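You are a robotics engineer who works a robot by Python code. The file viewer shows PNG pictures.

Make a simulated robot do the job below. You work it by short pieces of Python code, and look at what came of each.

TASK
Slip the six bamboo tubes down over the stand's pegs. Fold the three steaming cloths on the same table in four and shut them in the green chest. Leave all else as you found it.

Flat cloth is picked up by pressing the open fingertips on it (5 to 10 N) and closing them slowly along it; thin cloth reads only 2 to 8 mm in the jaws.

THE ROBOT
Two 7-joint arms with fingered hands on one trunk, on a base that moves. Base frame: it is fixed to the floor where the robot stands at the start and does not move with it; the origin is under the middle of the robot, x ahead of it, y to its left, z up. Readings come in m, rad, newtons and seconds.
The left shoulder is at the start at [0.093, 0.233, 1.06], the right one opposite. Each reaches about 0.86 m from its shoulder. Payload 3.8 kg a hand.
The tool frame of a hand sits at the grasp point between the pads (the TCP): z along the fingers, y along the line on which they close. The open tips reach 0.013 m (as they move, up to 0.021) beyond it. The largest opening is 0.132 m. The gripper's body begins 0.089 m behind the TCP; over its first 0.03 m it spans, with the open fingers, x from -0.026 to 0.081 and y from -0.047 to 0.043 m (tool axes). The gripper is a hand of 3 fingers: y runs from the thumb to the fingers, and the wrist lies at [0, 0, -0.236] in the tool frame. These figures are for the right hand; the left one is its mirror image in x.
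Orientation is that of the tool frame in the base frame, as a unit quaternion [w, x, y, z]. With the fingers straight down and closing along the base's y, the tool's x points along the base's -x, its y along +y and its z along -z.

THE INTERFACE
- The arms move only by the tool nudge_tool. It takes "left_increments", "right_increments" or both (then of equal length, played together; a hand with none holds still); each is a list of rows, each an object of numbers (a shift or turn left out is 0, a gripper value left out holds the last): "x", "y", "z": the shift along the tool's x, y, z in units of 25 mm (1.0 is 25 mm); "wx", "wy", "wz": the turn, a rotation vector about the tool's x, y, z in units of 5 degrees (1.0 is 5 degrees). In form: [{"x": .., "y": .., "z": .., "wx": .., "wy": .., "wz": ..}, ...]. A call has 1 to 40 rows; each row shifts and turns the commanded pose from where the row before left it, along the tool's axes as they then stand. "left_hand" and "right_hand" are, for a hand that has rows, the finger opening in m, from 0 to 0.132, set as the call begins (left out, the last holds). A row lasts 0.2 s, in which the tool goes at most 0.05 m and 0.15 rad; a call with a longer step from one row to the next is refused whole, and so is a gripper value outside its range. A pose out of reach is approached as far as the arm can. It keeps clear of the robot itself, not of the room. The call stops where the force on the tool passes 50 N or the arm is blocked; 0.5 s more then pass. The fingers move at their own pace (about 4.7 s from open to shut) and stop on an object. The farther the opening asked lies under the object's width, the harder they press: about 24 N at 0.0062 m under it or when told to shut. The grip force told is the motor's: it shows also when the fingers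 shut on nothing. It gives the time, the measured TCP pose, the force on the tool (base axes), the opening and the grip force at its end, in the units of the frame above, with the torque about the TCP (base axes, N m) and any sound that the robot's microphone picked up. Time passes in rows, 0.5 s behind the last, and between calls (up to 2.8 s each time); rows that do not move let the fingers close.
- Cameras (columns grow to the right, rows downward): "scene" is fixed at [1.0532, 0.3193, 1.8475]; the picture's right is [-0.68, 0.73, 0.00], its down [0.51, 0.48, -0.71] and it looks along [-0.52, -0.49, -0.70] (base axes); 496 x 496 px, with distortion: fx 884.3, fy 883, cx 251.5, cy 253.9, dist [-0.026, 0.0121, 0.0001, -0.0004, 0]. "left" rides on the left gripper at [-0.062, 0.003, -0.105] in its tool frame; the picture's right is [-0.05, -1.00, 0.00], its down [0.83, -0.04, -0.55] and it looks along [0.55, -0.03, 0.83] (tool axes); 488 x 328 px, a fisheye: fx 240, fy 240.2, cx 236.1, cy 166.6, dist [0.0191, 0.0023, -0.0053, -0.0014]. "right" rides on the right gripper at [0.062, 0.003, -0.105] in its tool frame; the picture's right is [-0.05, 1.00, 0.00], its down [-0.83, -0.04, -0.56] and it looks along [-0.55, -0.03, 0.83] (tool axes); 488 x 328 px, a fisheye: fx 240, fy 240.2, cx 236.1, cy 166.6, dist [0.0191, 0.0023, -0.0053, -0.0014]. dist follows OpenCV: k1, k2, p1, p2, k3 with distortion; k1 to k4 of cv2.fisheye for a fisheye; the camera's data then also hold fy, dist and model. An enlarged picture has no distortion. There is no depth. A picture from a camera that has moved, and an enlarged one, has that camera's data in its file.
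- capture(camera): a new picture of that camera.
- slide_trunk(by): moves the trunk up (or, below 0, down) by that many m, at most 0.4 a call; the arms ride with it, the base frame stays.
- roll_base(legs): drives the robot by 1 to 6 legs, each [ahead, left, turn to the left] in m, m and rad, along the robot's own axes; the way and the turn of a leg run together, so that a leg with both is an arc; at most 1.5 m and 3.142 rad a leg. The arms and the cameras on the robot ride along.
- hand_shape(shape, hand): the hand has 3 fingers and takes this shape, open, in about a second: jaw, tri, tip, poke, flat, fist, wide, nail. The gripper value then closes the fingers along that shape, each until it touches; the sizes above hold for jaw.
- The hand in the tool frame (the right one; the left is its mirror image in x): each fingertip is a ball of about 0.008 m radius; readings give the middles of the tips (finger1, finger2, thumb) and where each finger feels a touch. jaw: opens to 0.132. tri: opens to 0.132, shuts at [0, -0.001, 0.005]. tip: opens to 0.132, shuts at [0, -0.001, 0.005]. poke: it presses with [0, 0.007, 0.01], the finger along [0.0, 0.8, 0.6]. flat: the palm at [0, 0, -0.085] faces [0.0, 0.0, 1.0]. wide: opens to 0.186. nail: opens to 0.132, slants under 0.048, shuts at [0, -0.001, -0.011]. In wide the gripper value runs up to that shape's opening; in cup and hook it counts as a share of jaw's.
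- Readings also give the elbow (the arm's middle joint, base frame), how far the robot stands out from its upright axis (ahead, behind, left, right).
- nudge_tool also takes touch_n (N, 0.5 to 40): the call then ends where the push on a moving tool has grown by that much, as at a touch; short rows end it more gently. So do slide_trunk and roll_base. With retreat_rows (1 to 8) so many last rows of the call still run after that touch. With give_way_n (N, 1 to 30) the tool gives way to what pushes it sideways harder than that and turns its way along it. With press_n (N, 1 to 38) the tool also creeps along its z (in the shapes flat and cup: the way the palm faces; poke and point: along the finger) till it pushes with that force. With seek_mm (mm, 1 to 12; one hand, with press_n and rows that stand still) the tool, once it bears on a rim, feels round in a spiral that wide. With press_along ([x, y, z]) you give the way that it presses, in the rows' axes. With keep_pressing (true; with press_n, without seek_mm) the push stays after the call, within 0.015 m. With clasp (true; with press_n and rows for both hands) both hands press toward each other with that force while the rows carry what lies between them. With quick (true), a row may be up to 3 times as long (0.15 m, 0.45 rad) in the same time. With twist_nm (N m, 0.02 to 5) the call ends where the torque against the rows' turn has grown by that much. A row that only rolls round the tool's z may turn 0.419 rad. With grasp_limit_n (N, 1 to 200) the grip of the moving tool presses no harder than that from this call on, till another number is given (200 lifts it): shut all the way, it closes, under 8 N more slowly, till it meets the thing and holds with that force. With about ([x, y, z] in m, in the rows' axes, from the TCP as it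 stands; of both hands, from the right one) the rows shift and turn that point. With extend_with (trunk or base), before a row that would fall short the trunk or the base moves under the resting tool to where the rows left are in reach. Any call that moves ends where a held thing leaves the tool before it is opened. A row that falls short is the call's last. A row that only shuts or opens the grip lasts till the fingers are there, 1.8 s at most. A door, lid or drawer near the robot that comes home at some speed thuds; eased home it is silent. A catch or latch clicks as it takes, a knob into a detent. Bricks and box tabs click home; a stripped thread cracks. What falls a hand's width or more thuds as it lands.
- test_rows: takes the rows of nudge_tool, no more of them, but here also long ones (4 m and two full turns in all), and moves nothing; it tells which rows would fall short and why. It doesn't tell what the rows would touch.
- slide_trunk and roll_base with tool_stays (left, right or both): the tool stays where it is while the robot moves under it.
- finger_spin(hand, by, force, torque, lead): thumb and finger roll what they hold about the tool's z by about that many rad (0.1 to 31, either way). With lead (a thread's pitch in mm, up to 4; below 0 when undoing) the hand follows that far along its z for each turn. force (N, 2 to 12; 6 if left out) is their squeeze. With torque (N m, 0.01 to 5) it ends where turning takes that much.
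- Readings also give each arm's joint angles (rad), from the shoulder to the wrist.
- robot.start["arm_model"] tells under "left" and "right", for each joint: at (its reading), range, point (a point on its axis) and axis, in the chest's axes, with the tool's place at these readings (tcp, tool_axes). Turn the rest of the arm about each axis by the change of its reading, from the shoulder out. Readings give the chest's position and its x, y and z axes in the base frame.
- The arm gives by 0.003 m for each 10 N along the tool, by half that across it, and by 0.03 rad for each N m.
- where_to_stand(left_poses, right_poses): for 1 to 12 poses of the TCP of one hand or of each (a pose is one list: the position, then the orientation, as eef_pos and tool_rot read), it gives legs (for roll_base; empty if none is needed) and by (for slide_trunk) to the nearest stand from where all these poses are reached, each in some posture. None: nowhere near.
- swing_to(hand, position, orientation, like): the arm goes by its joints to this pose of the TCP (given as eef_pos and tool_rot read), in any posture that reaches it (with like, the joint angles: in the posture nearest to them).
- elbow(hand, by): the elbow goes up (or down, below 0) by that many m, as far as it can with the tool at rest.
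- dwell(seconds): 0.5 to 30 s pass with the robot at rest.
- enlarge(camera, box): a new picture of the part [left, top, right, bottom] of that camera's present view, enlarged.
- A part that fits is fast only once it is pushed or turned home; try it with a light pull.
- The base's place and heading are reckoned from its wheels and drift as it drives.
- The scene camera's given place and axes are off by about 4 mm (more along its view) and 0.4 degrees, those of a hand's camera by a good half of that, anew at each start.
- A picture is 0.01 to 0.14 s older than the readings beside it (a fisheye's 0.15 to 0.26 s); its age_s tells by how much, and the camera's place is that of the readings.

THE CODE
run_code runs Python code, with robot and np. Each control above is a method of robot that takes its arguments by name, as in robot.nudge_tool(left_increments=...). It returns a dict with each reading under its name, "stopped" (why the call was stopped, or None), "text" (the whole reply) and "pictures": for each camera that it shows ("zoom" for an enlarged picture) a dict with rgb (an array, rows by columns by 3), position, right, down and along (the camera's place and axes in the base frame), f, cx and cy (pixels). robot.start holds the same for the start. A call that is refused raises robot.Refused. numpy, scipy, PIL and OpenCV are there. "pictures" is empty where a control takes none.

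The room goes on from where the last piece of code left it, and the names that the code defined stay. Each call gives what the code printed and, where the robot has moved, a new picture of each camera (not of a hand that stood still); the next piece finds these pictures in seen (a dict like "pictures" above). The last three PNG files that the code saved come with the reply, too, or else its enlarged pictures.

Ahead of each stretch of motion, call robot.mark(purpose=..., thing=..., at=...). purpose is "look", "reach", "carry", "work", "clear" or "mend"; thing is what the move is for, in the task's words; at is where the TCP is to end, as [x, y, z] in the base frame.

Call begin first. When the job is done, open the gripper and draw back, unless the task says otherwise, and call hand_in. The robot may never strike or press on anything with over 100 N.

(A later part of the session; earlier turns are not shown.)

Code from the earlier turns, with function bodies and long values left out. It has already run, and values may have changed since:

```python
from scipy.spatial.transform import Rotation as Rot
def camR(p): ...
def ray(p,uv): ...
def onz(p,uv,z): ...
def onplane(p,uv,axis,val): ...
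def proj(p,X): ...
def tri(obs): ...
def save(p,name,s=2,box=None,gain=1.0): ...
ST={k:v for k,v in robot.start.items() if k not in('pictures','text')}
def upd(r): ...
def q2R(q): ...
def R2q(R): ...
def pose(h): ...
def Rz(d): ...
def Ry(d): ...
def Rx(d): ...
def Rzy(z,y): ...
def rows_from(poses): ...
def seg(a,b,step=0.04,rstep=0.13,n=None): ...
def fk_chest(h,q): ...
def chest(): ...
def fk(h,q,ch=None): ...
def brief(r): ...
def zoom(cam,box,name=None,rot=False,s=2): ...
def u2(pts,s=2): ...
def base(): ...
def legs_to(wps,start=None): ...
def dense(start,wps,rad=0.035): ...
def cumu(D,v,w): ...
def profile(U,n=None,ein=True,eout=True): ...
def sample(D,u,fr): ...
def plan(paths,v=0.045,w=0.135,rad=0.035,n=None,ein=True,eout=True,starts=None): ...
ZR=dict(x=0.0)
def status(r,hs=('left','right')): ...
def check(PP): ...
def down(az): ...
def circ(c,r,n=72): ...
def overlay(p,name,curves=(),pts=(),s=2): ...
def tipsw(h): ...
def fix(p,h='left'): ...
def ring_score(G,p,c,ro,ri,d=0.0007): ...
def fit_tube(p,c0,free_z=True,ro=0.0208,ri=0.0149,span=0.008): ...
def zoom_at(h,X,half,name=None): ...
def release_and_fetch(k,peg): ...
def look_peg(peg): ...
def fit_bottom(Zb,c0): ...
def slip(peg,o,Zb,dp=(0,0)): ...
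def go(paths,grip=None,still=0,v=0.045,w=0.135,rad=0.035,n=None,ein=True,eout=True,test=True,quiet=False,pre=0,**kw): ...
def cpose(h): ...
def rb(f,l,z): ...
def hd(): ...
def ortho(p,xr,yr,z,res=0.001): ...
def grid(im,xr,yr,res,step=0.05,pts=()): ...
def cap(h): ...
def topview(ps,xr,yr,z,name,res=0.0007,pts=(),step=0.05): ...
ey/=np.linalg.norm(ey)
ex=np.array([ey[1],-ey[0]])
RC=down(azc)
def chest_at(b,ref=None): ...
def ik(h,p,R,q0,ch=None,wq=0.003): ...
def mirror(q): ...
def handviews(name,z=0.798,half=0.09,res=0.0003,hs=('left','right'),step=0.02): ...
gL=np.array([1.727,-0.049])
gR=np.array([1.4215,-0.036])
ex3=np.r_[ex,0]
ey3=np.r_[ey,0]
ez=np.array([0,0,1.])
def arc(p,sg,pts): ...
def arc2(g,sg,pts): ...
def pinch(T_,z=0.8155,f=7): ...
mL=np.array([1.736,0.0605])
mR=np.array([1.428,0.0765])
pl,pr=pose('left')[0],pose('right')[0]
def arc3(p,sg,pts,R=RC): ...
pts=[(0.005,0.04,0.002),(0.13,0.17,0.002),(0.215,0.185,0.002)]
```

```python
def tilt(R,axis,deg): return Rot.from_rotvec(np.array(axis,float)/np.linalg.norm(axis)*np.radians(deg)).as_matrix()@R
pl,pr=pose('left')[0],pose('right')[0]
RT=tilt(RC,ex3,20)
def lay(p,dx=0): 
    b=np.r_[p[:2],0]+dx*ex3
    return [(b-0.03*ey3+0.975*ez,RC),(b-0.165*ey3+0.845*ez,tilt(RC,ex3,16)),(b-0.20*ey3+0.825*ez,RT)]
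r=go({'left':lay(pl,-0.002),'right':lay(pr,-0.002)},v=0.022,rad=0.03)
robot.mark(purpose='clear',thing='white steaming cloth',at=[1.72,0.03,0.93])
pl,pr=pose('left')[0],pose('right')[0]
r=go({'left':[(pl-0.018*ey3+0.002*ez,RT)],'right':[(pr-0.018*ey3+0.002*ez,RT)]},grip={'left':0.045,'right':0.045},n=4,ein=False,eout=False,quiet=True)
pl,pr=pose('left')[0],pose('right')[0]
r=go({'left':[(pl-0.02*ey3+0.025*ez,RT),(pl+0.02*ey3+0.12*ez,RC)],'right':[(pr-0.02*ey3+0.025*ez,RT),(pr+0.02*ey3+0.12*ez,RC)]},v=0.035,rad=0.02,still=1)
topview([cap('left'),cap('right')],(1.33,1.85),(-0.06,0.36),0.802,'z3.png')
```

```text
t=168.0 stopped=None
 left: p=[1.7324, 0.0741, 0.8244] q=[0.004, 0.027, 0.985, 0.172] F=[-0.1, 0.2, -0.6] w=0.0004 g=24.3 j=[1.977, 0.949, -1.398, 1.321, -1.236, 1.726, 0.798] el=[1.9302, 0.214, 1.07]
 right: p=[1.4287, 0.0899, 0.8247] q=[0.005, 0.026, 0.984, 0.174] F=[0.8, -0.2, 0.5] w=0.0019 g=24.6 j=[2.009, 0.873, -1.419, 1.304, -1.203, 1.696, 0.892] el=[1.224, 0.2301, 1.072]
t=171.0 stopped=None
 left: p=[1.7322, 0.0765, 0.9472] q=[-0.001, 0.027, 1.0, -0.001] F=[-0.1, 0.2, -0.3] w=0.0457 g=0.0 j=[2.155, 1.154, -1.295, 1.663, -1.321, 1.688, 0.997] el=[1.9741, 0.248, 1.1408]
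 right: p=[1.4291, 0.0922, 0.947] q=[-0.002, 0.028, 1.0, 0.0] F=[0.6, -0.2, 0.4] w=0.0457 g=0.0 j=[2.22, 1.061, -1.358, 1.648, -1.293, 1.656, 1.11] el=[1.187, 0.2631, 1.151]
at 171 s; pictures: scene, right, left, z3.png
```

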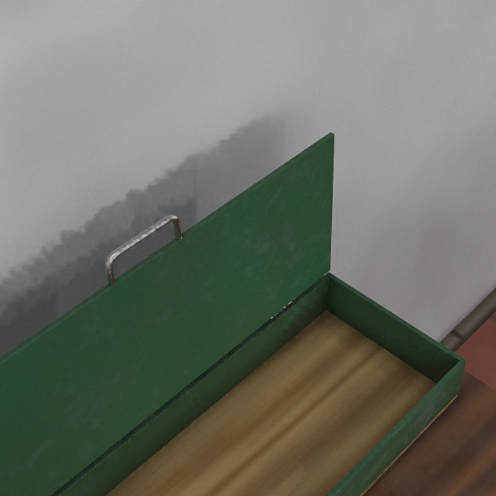

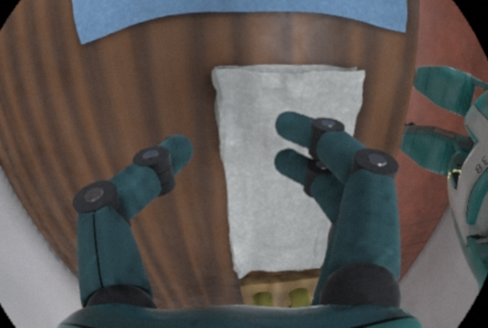

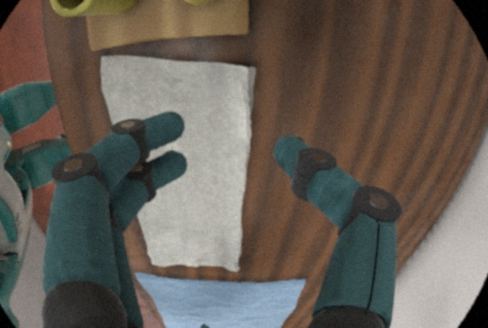

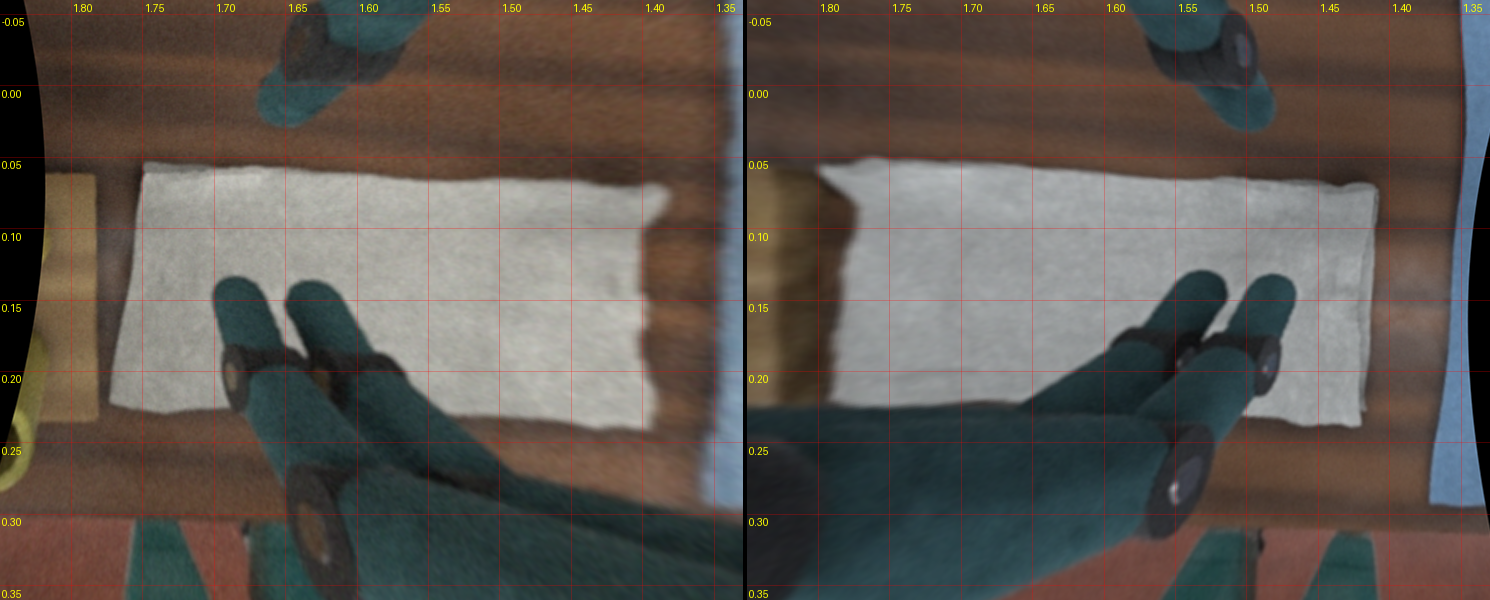

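```python
Za=fix(zoom('left',[85,40,275,280],'z1.png'));Zb=fix(zoom('right',[195,50,380,290],'z2.png'),'right')
```

```text
at 171 s; pictures: z1.png, z2.png
```

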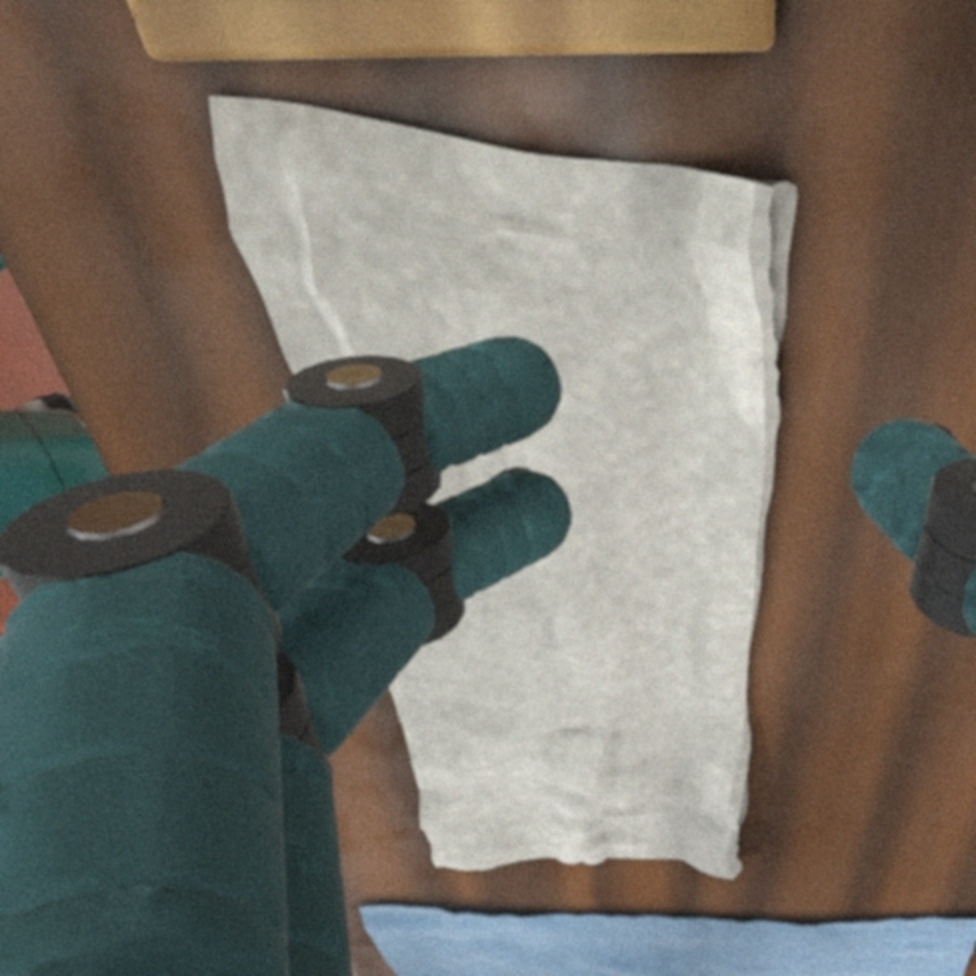

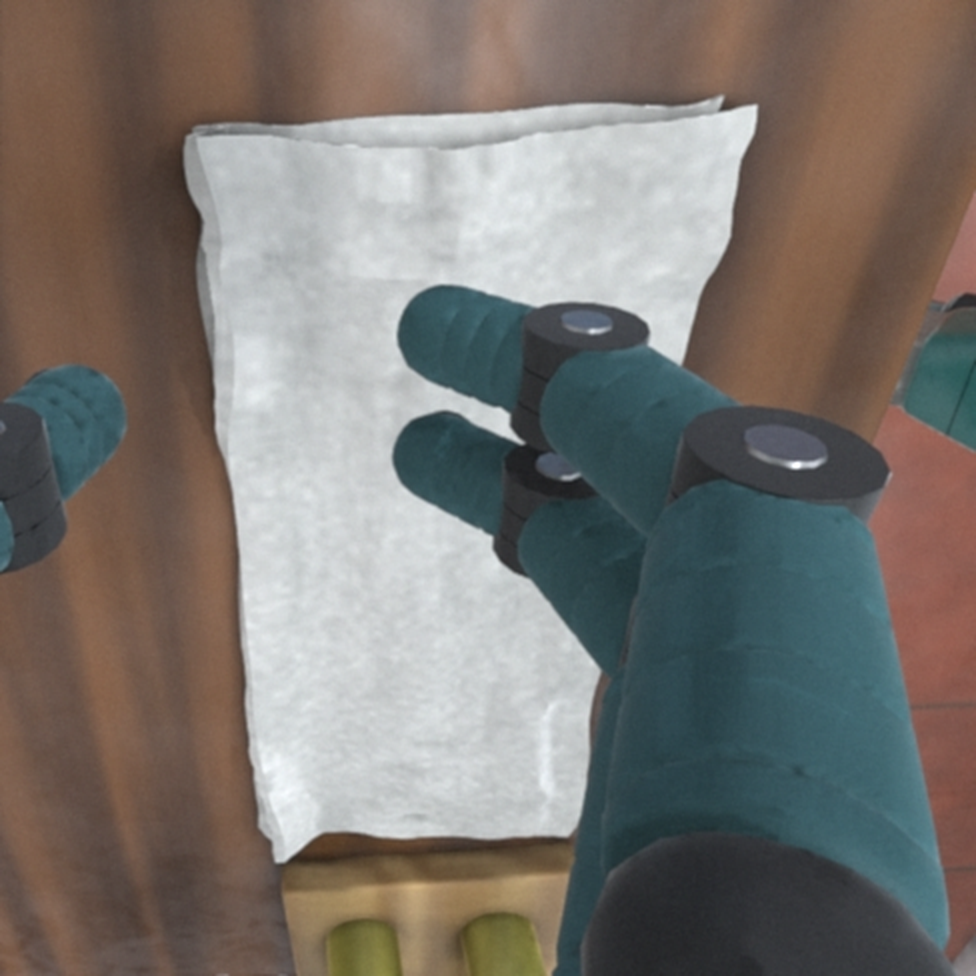

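```python
print(onz(Za,u2([(210,96),(795,186),(775,420),(300,400)]),0.803)); print(onz(Zb,u2([(190,132),(757,105),(722,97),(225,460),(690,350)]),0.803))
ctr=np.array([1.5865,0.147])
gF=ctr-0.060*ey; gN=ctr+0.052*ey
R90=Rz(-90)@RC
pl,pr=pose('left')[0],pose('right')[0]
paths={'left':[(np.r_[gF,0.88],R90),np.r_[gF,0.82]],'right':[(np.r_[gN-0.03*ex+0.02*ey,0.90],R90),np.r_[gN,0.87],np.r_[gN,0.82]]}
print(check(plan(paths)))
for h,g in(('left',gF),('right',gN)):
    q,e=ik(h,np.r_[g,0.815],R90,np.array(ST[h+'_joint angles'])+[0,0,0,0,0,0,-1.3 if h=='left' else 1.5]); print(h,q,e,fk(h,q)[2][3])
```

```text
[[1.7729 0.2201 0.803 ]
 [1.7484 0.0533 0.803 ]
 [1.6704 0.0571 0.803 ]
 [1.6791 0.2242 0.803 ]]
[[1.4101 0.0716 0.803 ]
 [1.421  0.2375 0.803 ]
 [1.4177 0.2269 0.803 ]
 [1.5259 0.0658 0.803 ]
 [1.4987 0.2324 0.803 ]]
every row is in reach
left fingertips at the last pose, as now bent (base frame): [[1.614, 0.074, 0.815], [1.615, 0.098, 0.815], [1.552, 0.089, 0.816]]
right fingertips at the last pose, as now bent (base frame): [[1.62, 0.209, 0.815], [1.619, 0.185, 0.815], [1.559, 0.201, 0.816]]
left [ 2.0371  0.7363 -1.3971  1.5533 -1.5085  1.4847 -0.3275] 1.83257520916246e-05 [1.8609 0.1958 1.0751]
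right [ 2.7185  0.5101 -2.1784  1.8637 -0.9313  0.7819  2.982 ] 0.00022332432574764292 [1.3771 0.2688 1.2501]
at 171 s; pictures: scene
```

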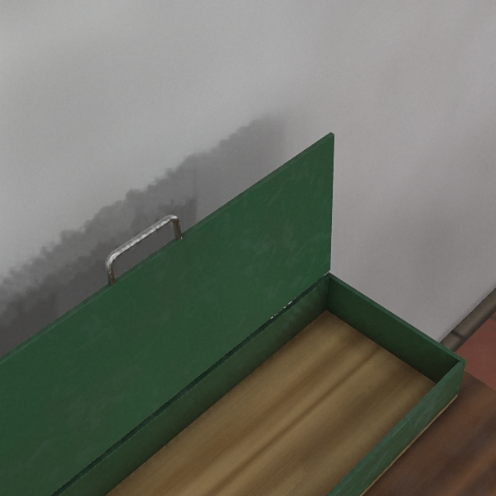

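```python
b0=base()
for db in ([0,0,0],[0.1,0,0],[0.14,-0.04,0],[0,0,-0.35],[0.08,-0.02,-0.3],[0.0,0.06,0]):
    ch=chest_at(b0+db); s=''
    for h,g,dj in(('left',gF,-1.4),('right',gN,1.4)):
        q,e=ik(h,np.r_[g,0.815],R90,np.array(ST[h+'_joint angles'])+[0,0,0,0,0,0,dj],ch); s+=f'\n   {h} {q} {e:.4f} {fk(h,q,ch)[2][3]}'
    print(db,s)
```

```text
[0, 0, 0] 
   left [ 2.0382  0.7365 -1.3988  1.5533 -1.5075  1.4836 -0.3276] 0.0000 [1.8609 0.1958 1.0754]
   right [ 2.7185  0.5101 -2.1784  1.8637 -0.9313  0.7819  2.982 ] 0.0002 [1.3771 0.2688 1.2501]
[0.1, 0, 0] 
   left [ 2.1084  0.4364 -1.414   1.2486 -1.4913  1.4911 -0.3247] 0.0000 [1.8614 0.1951 1.0727]
   right [ 2.6687  0.8243 -2.2153  2.0715 -1.1565  0.8225  2.982 ] 0.0003 [1.3739 0.2728 1.2451]
[0.14, -0.04, 0] 
   left [ 2.1343  0.3488 -1.4144  1.2781 -1.4905  1.4869 -0.2042] 0.0000 [1.8723 0.1608 1.0739]
   right [ 2.8463  0.8337 -2.4471  2.2628 -1.1493  0.6299  2.982 ] 0.0004 [1.414  0.2639 1.2848]
[0, 0, -0.35] 
   left [ 1.9167  1.2814 -1.3865  1.9488 -1.4964  1.4273 -0.1396] 0.0000 [1.8745 0.1418 1.0917]
   right [ 2.2128  0.2365 -1.4479  1.4931 -1.4599  1.432   2.9563] 0.0000 [1.3095 0.2974 1.0891]
[0.08, -0.02, -0.3] 
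   left [ 1.987   0.9689 -1.3892  1.785  -1.5107  1.4668 -0.0334] 0.0000 [1.88   0.1106 1.0805]
   right [ 2.3236  0.5492 -1.6567  1.8155 -1.3538  1.2284  2.982 ] 0.0002 [1.3193 0.2867 1.1452]
[0.0, 0.06, 0] 
   left [ 2.0517  0.6464 -1.408   1.2494 -1.492   1.4941 -0.541 ] 0.0000 [1.8318 0.2523 1.0718]
   right [ 2.3691  0.6247 -1.8061  1.6466 -1.234   1.1616  2.982 ] 0.0002 [1.3245 0.2846 1.1607]
at 171 s; pictures: none, as the robot has not moved
```

```python
robot.mark(purpose='reach',thing='white steaming cloth',at=[*gF,0.816])
paths={'left':[(np.r_[gF,0.87],R90),np.r_[gF,0.845]],'right':[(np.r_[gN,0.87],R90),np.r_[gN,0.845]]}
r=go(paths,still=1,rad=0.015)
topview([cap('left'),cap('right')],(1.37,1.81),(0.0,0.30),0.803,'z3.png',res=0.0006,pts=list(tipsw('left'))+list(tipsw('right')))
```

```text
t=174.5 stopped=None
 left: p=[1.5828, 0.0865, 0.8443] q=[-0.003, 0.725, 0.689, 0.001] F=[0.0, 0.2, -0.1] w=0.0457 g=0.1 j=[2.039, 0.738, -1.312, 1.545, -1.503, 1.567, -0.33] el=[1.861, 0.196, 1.0792]
 right: p=[1.5896, 0.1983, 0.8457] q=[-0.001, 0.727, 0.687, 0.0] F=[0.5, -0.4, 0.3] w=0.0457 g=0.0 j=[2.698, 0.588, -2.068, 1.862, -0.974, 0.913, 3.011] el=[1.354, 0.2672, 1.2511]
at 174 s; pictures: scene, right, left, z3.png
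```

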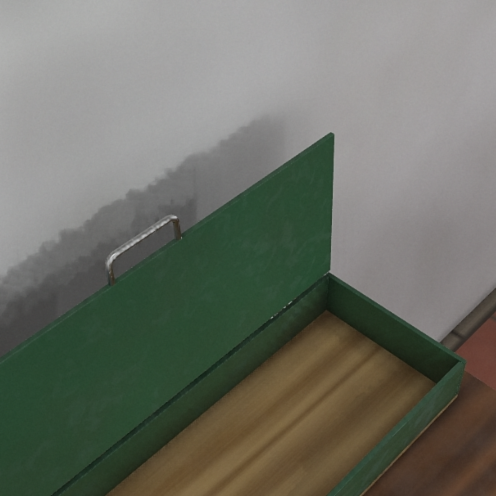

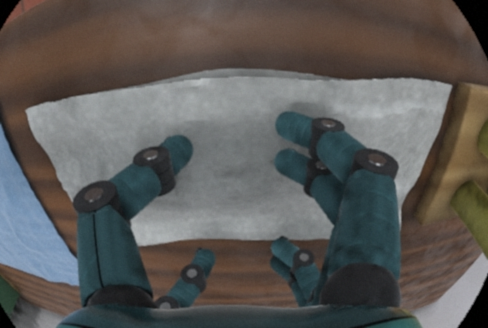

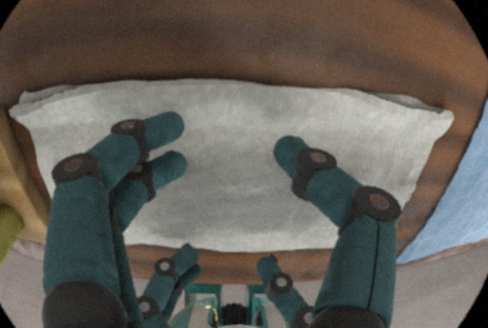

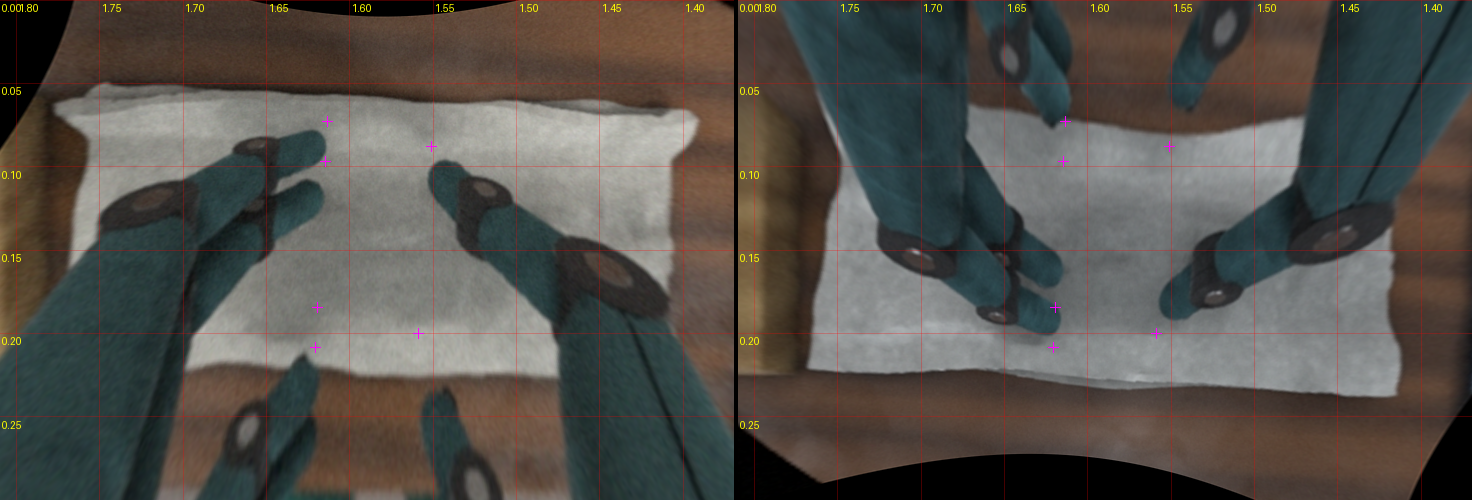

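```python
gF=np.array([1.5815,0.085]); gN=np.array([1.591,0.202])
r=pinch({'left':(gF,R90),'right':(gN,R90)},z=0.818,f=8)
robot.mark(purpose='work',thing='white steaming cloth',at=[1.65,0.12,1.09])
pl,pr=pose('left')[0],pose('right')[0]
r=go({'left':[(pl+0.06*ez+0.001*ey3,R90)],'right':[(pr+0.06*ez-0.001*ey3,R90)]},v=0.025,still=0)
zoom('left',[110,20,370,260],'z1.png');zoom('right',[110,20,370,260],'z2.png')
```

```text
pressed [([1.5825, 0.0857, 0.8138], [0.4, 0.6, 5.1]), ([1.5915, 0.2019, 0.8141], [0.7, -0.5, 5.1])]
t=179.4 stopped=None
 left: p=[1.5821, 0.0858, 0.8136] q=[0.002, 0.728, 0.686, -0.001] F=[0.7, 0.7, 4.8] w=0.005 g=23.6 j=[1.995, 0.721, -1.34, 1.543, -1.553, 1.524, -0.333] el=[1.8599, 0.195, 1.063]
 right: p=[1.592, 0.2014, 0.8142] q=[0.001, 0.726, 0.688, -0.001] F=[0.8, -1.9, 8.2] w=0.0 g=24.5 j=[2.7, 0.513, -2.155, 1.868, -0.967, 0.794, 3.018] el=[1.3759, 0.266, 1.2471]
t=180.8 stopped=None
 left: p=[1.5825, 0.0865, 0.8714] q=[0.001, 0.725, 0.689, 0.0] F=[0.0, 1.9, -0.4] w=0.0048 g=23.4 j=[2.077, 0.742, -1.288, 1.536, -1.477, 1.614, -0.33] el=[1.8599, 0.197, 1.0918]
 right: p=[1.5907, 0.2004, 0.8705] q=[-0.001, 0.726, 0.688, -0.001] F=[0.8, -2.1, 0.4] w=0.0 g=24.3 j=[2.775, 0.593, -2.091, 1.861, -0.881, 0.923, 2.953] el=[1.356, 0.2818, 1.2721]
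at 181 s; pictures: scene, right, left, z1.png, z2.png
```

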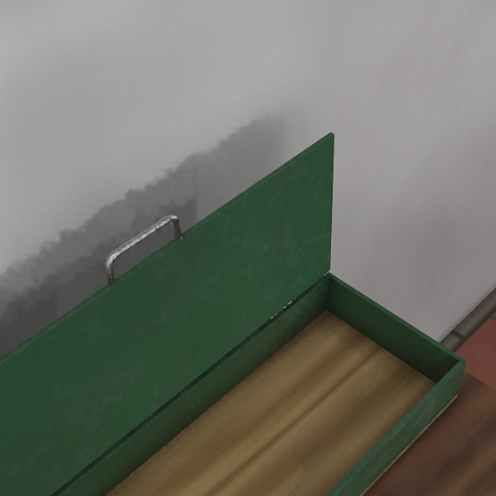

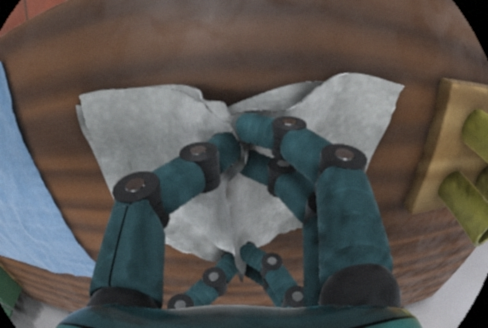

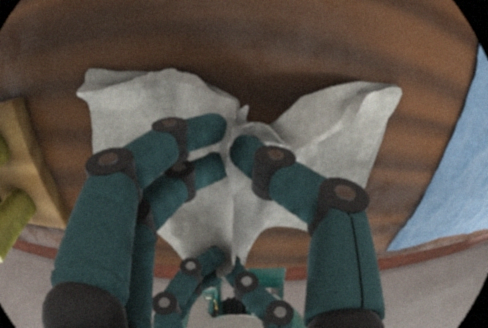

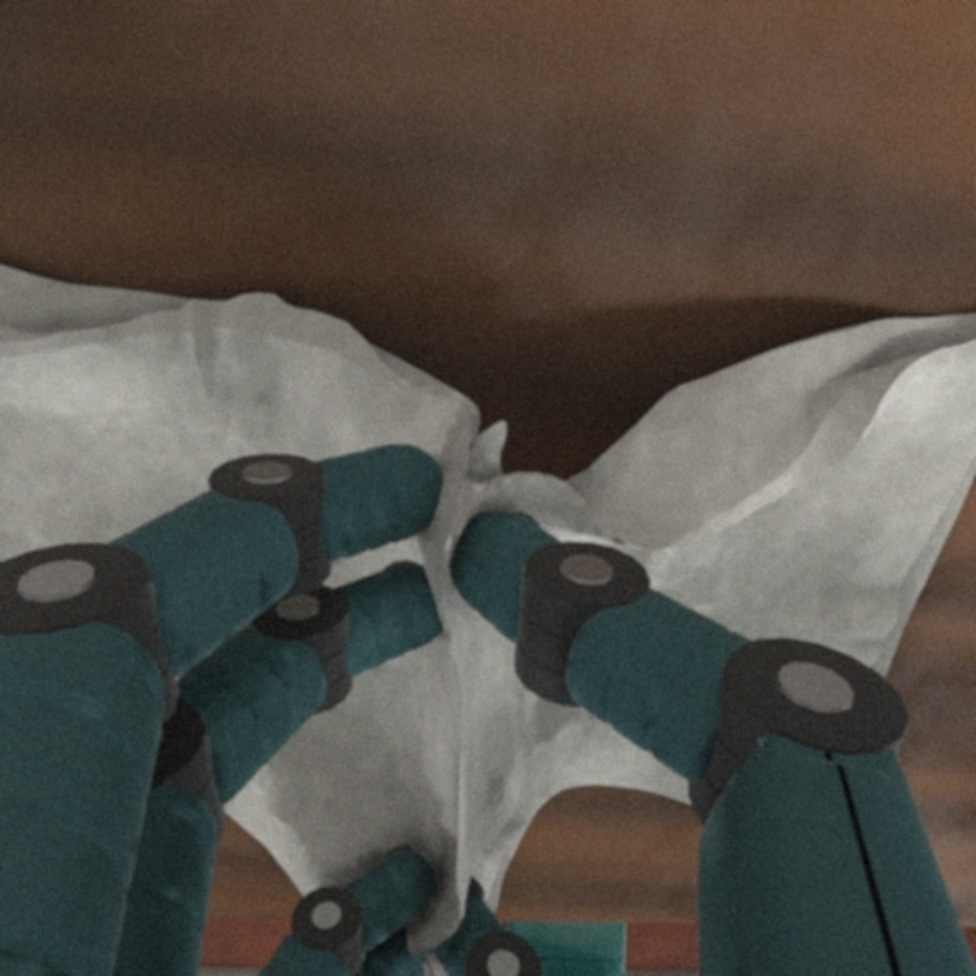

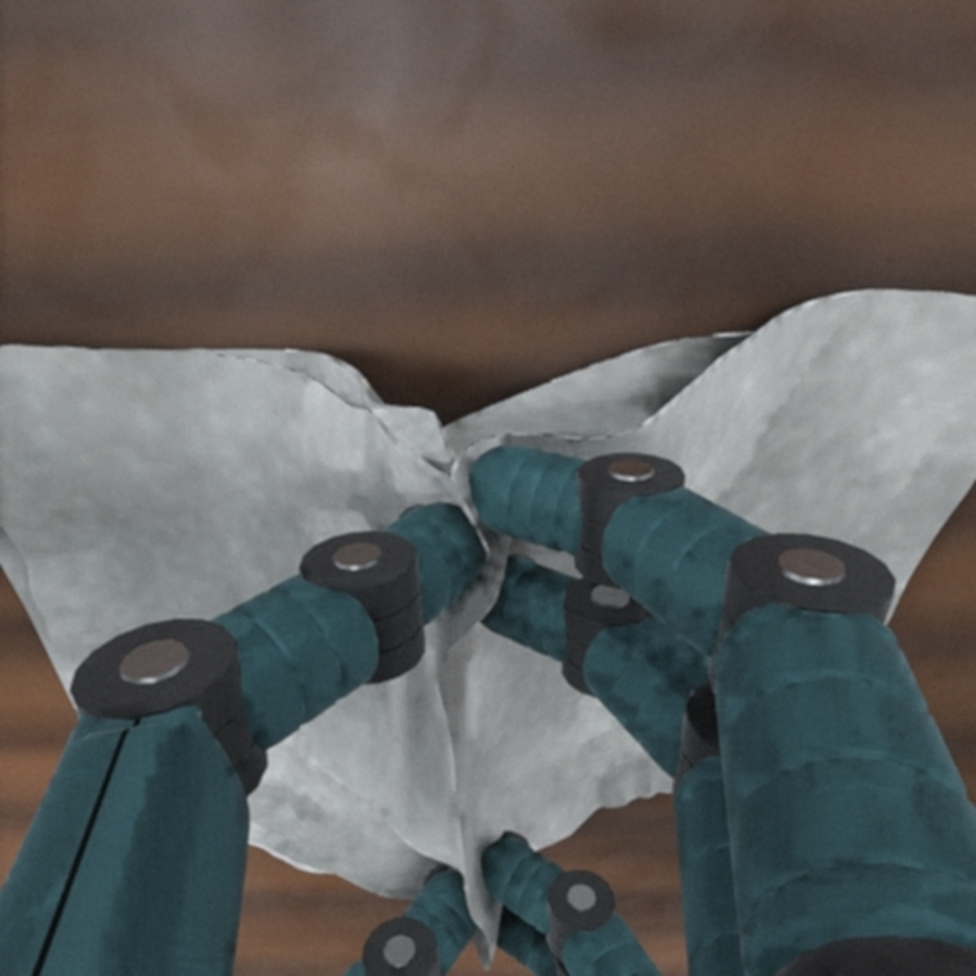

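```python
def pair_path(keys,n_sub=10):
    # keys: (centre xyz, azimuth of right->left line in deg, half separation, tilt deg about that line)
    out={'left':[],'right':[]}
    K=[np.r_[k[0],k[1],k[2],k[3]] for k in keys]
    for a,b in zip(K[:-1],K[1:]):
        ns=n_sub if abs(a[3]-b[3])>5 else 1
        for t in np.arange(1,ns+1)/ns:
            k=a+(b-a)*t; u=np.array([np.cos(np.radians(k[3])),np.sin(np.radians(k[3])),0])
            R=tilt(down(k[3]+90),u,k[5]) if abs(k[5])>1e-6 else down(k[3]+90)
            out['left'].append((k[:3]+u*k[4],R)); out['right'].append((k[:3]-u*k[4],R))
    return out
def pair_now():
    pl,pr=pose('left')[0],pose('right')[0]; d=pl-pr
    return (pl+pr)/2,np.degrees(np.arctan2(d[1],d[0])),np.linalg.norm(d)/2
c,a,hs=pair_now(); print(c,a,hs)
a_end=hd()+90
c1=np.r_[c[:2],0.985]; c2=rb(0.47,0,1.085)
paths=pair_path([(c,a,hs,0),(c1,a,hs-0.001,0),(c2,a_end,hs-0.001,0)])
r=go(paths,v=0.035,w=0.11,rad=0.02,still=1)
zoom('left',[110,20,370,260],'z1.png');zoom('right',[110,20,370,260],'z2.png')
```

```text
[1.5866 0.1434 0.871 ] -94.11778935056518 0.057099168120034814
t=185.4 stopped=None
 left: p=[1.6163, 0.1459, 1.0849] q=[-0.001, 0.019, 1.0, 0.0] F=[-7.9, 0.0, -0.4] w=0.0046 g=23.6 j=[2.562, 0.916, -1.37, 1.531, -1.033, 1.803, 1.243] el=[1.8829, 0.2519, 1.237]
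 right: p=[1.5085, 0.1511, 1.085] q=[0.005, 0.016, 1.0, 0.001] F=[8.7, -0.4, 0.1] w=0.0 g=23.7 j=[2.625, 0.93, -1.466, 1.536, -0.983, 1.747, 1.208] el=[1.248, 0.2849, 1.2509]
at 186 s; pictures: scene, right, left, z1.png, z2.png
```

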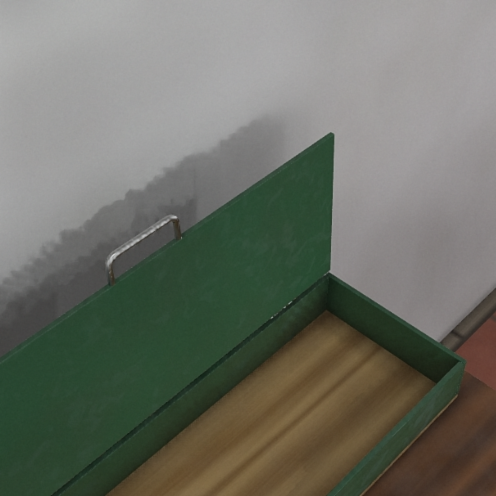

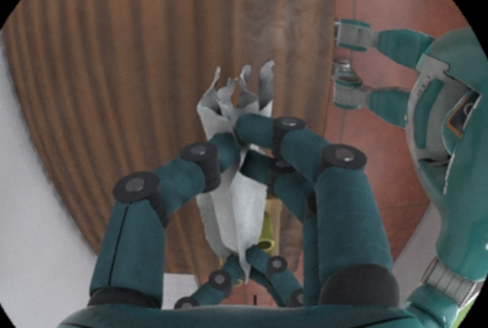

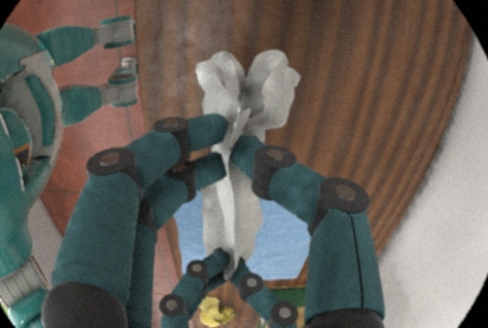

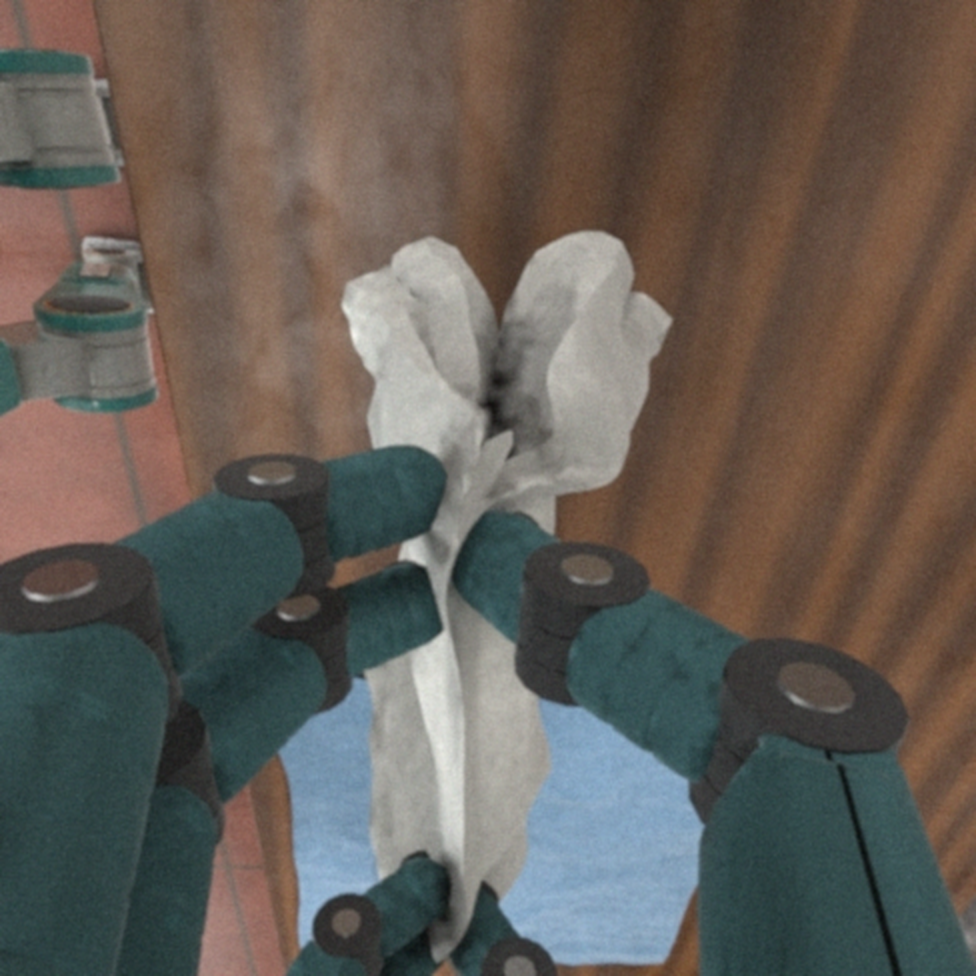

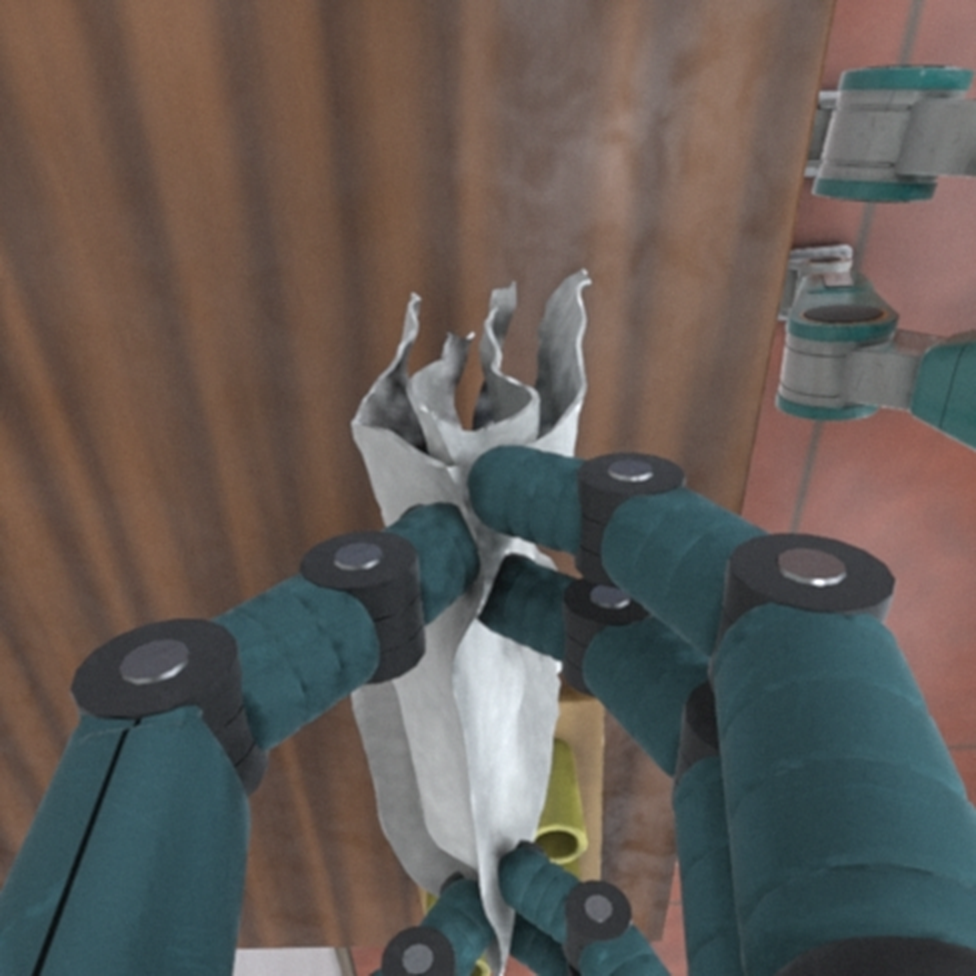

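```python
pl,pr=pose('left')[0],pose('right')[0]; u=(pl-pr)/np.linalg.norm(pl-pr)
RC2=down(hd()+180)
robot.mark(purpose='carry',thing='white steaming cloth',at=[0.9,-0.16,0.835])
r=go({'left':[(pl-0.002*u,RC2)],'right':[(pr+0.002*u,RC2)]},n=1)
def torb(X):
    b=base(); c,s=np.cos(b[2]),np.sin(b[2]); X=np.atleast_2d(X); d=X[:,:2]-b[:2]; return np.c_[d@[c,s],d@[-s,c],X[:,2]]
PL,PR=cap('left'),cap('right')
print(torb(onz(PR,[(407,110),(412,140),(425,190),(440,225)],0.8)))
print(torb(onz(PL,[(61,110),(58,130),(50,160),(40,200)],0.8)))
print('edge',onz(PL,[(137,20),(137,80),(145,150)],0.8),onz(PR,[(335,10),(333,100),(325,160)],0.8))
save(PR,'z1.png',3,(300,0,488,328))
```

```text
t=186.6 stopped=None
 left: p=[1.6152, 0.1461, 1.0849] q=[0.0, 0.019, 1.0, 0.001] F=[-4.4, 0.2, -0.5] w=0.0046 g=24.2 j=[2.562, 0.913, -1.37, 1.527, -1.033, 1.806, 1.243] el=[1.882, 0.2521, 1.2381]
 right: p=[1.5091, 0.1505, 1.0859] q=[-0.001, 0.02, 1.0, 0.002] F=[5.0, -0.5, 0.3] w=0.0 g=23.9 j=[2.628, 0.918, -1.47, 1.525, -0.983, 1.758, 1.215] el=[1.2521, 0.284, 1.2521]
[[ 0.1287  0.0273  0.8   ]
 [ 0.0914  0.0962  0.8   ]
 [-0.0226  0.2477  0.8   ]
 [-0.1948  0.4185  0.8   ]]
[[ 0.123  -0.0268  0.8   ]
 [ 0.0992 -0.0718  0.8   ]
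 [ 0.0411 -0.15    0.8   ]
 [-0.0716 -0.2901  0.8   ]]
edge [[1.694  0.3012 0.8   ]
 [1.592  0.3118 0.8   ]
 [1.4534 0.3191 0.8   ]] [[1.4261 0.3166 0.8   ]
 [1.5824 0.3169 0.8   ]
 [1.7077 0.3124 0.8   ]]
at 187 s; pictures: scene, z1.png
```

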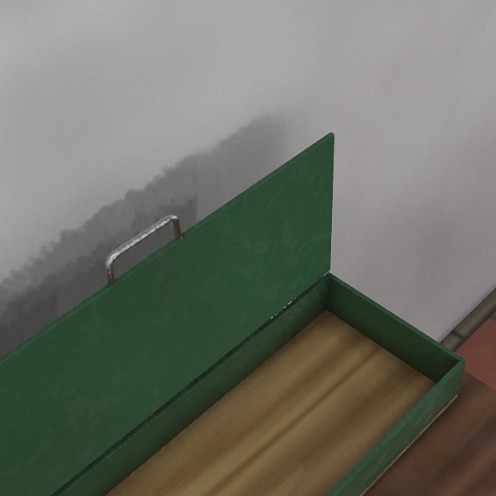

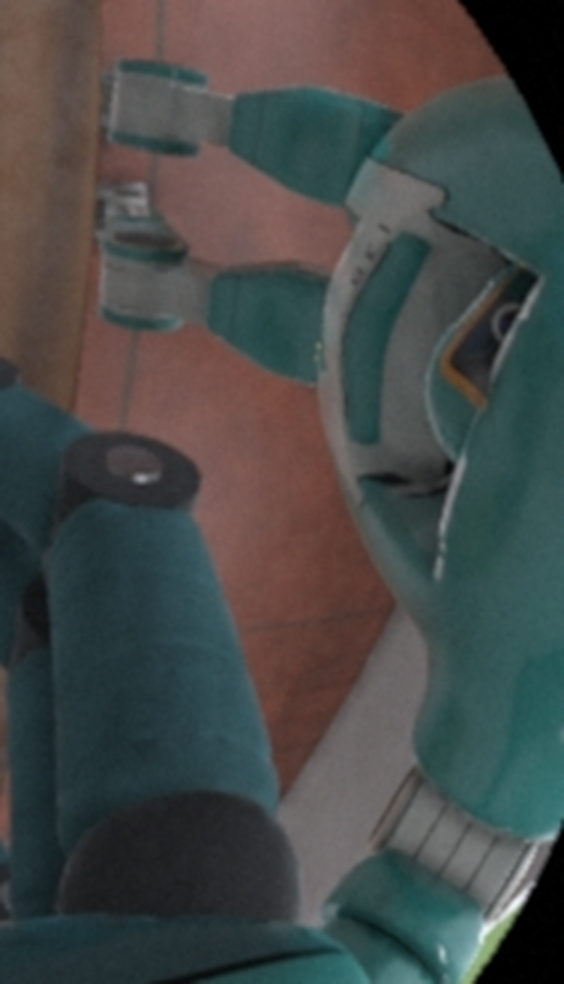

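```python
HT=-np.pi/2-0.024
L=legs_to([(0.865,0.517,HT)]); print(L)
r=upd(robot.roll_base(legs=L)); status(r); print(base())
topview([cap('left'),cap('right')],(0.55,1.10),(-0.30,0.36),0.877,'z3.png',res=0.0008)
```

```text
[[0.1237, -0.7126, 0.0152]]
t=193.5 stopped=None
 left: p=[0.9078, 0.0425, 1.085] q=[0.0, 0.012, 1.0, 0.001] F=[-4.2, 0.2, -0.2] w=0.0046 g=23.9 j=[2.562, 0.913, -1.372, 1.527, -1.035, 1.806, 1.243] el=[1.172, 0.152, 1.2378]
 right: p=[0.8018, 0.046, 1.0854] q=[-0.002, 0.013, 1.0, 0.002] F=[5.0, -0.2, 0.5] w=0.0 g=24.0 j=[2.628, 0.918, -1.471, 1.527, -0.983, 1.756, 1.218] el=[0.5421, 0.176, 1.2519]
[ 0.8665  0.5107 -1.593 ]
at 195 s; pictures: scene, right, left, z3.png
```

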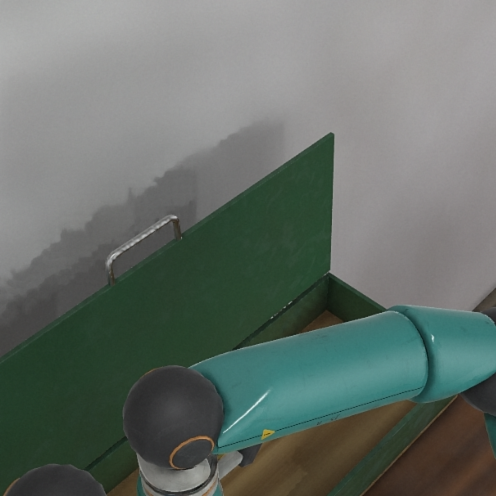

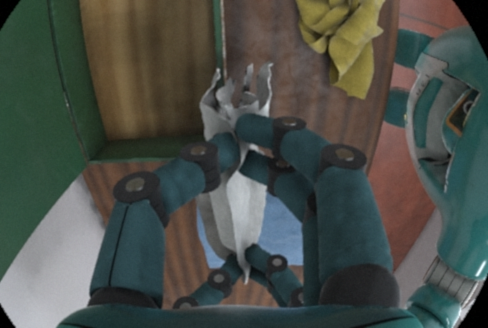

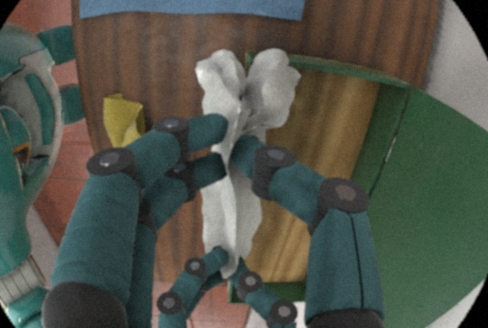

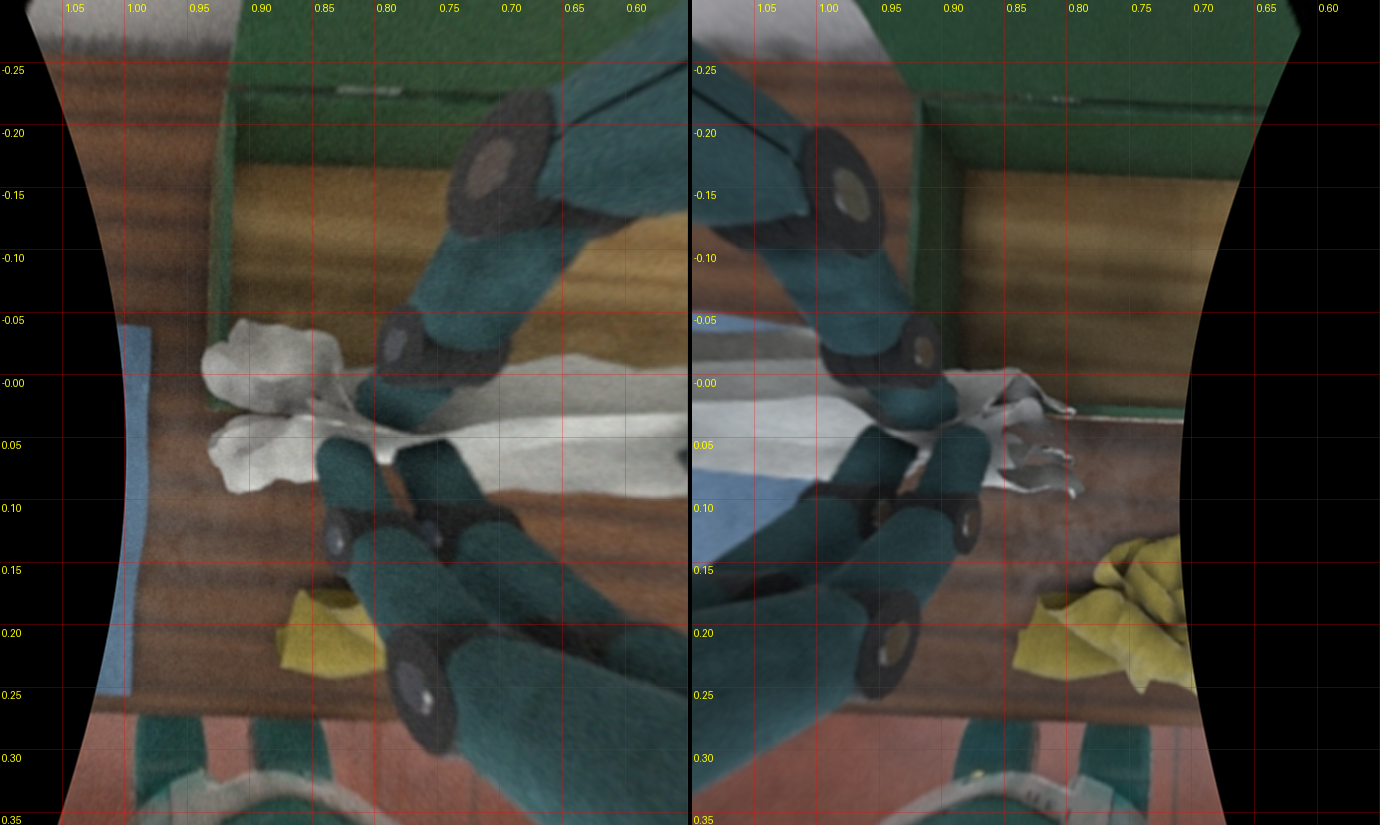

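```python
Za=fix(zoom('left',[230,30,440,200],'z1.png'));Zb=fix(zoom('right',[40,0,250,190],'z2.png'),'right')
Zc=fix(zoom('left',[200,220,340,328],'z3.png'))
```

```text
at 196 s; pictures: z1.png, z2.png, z3.png
```

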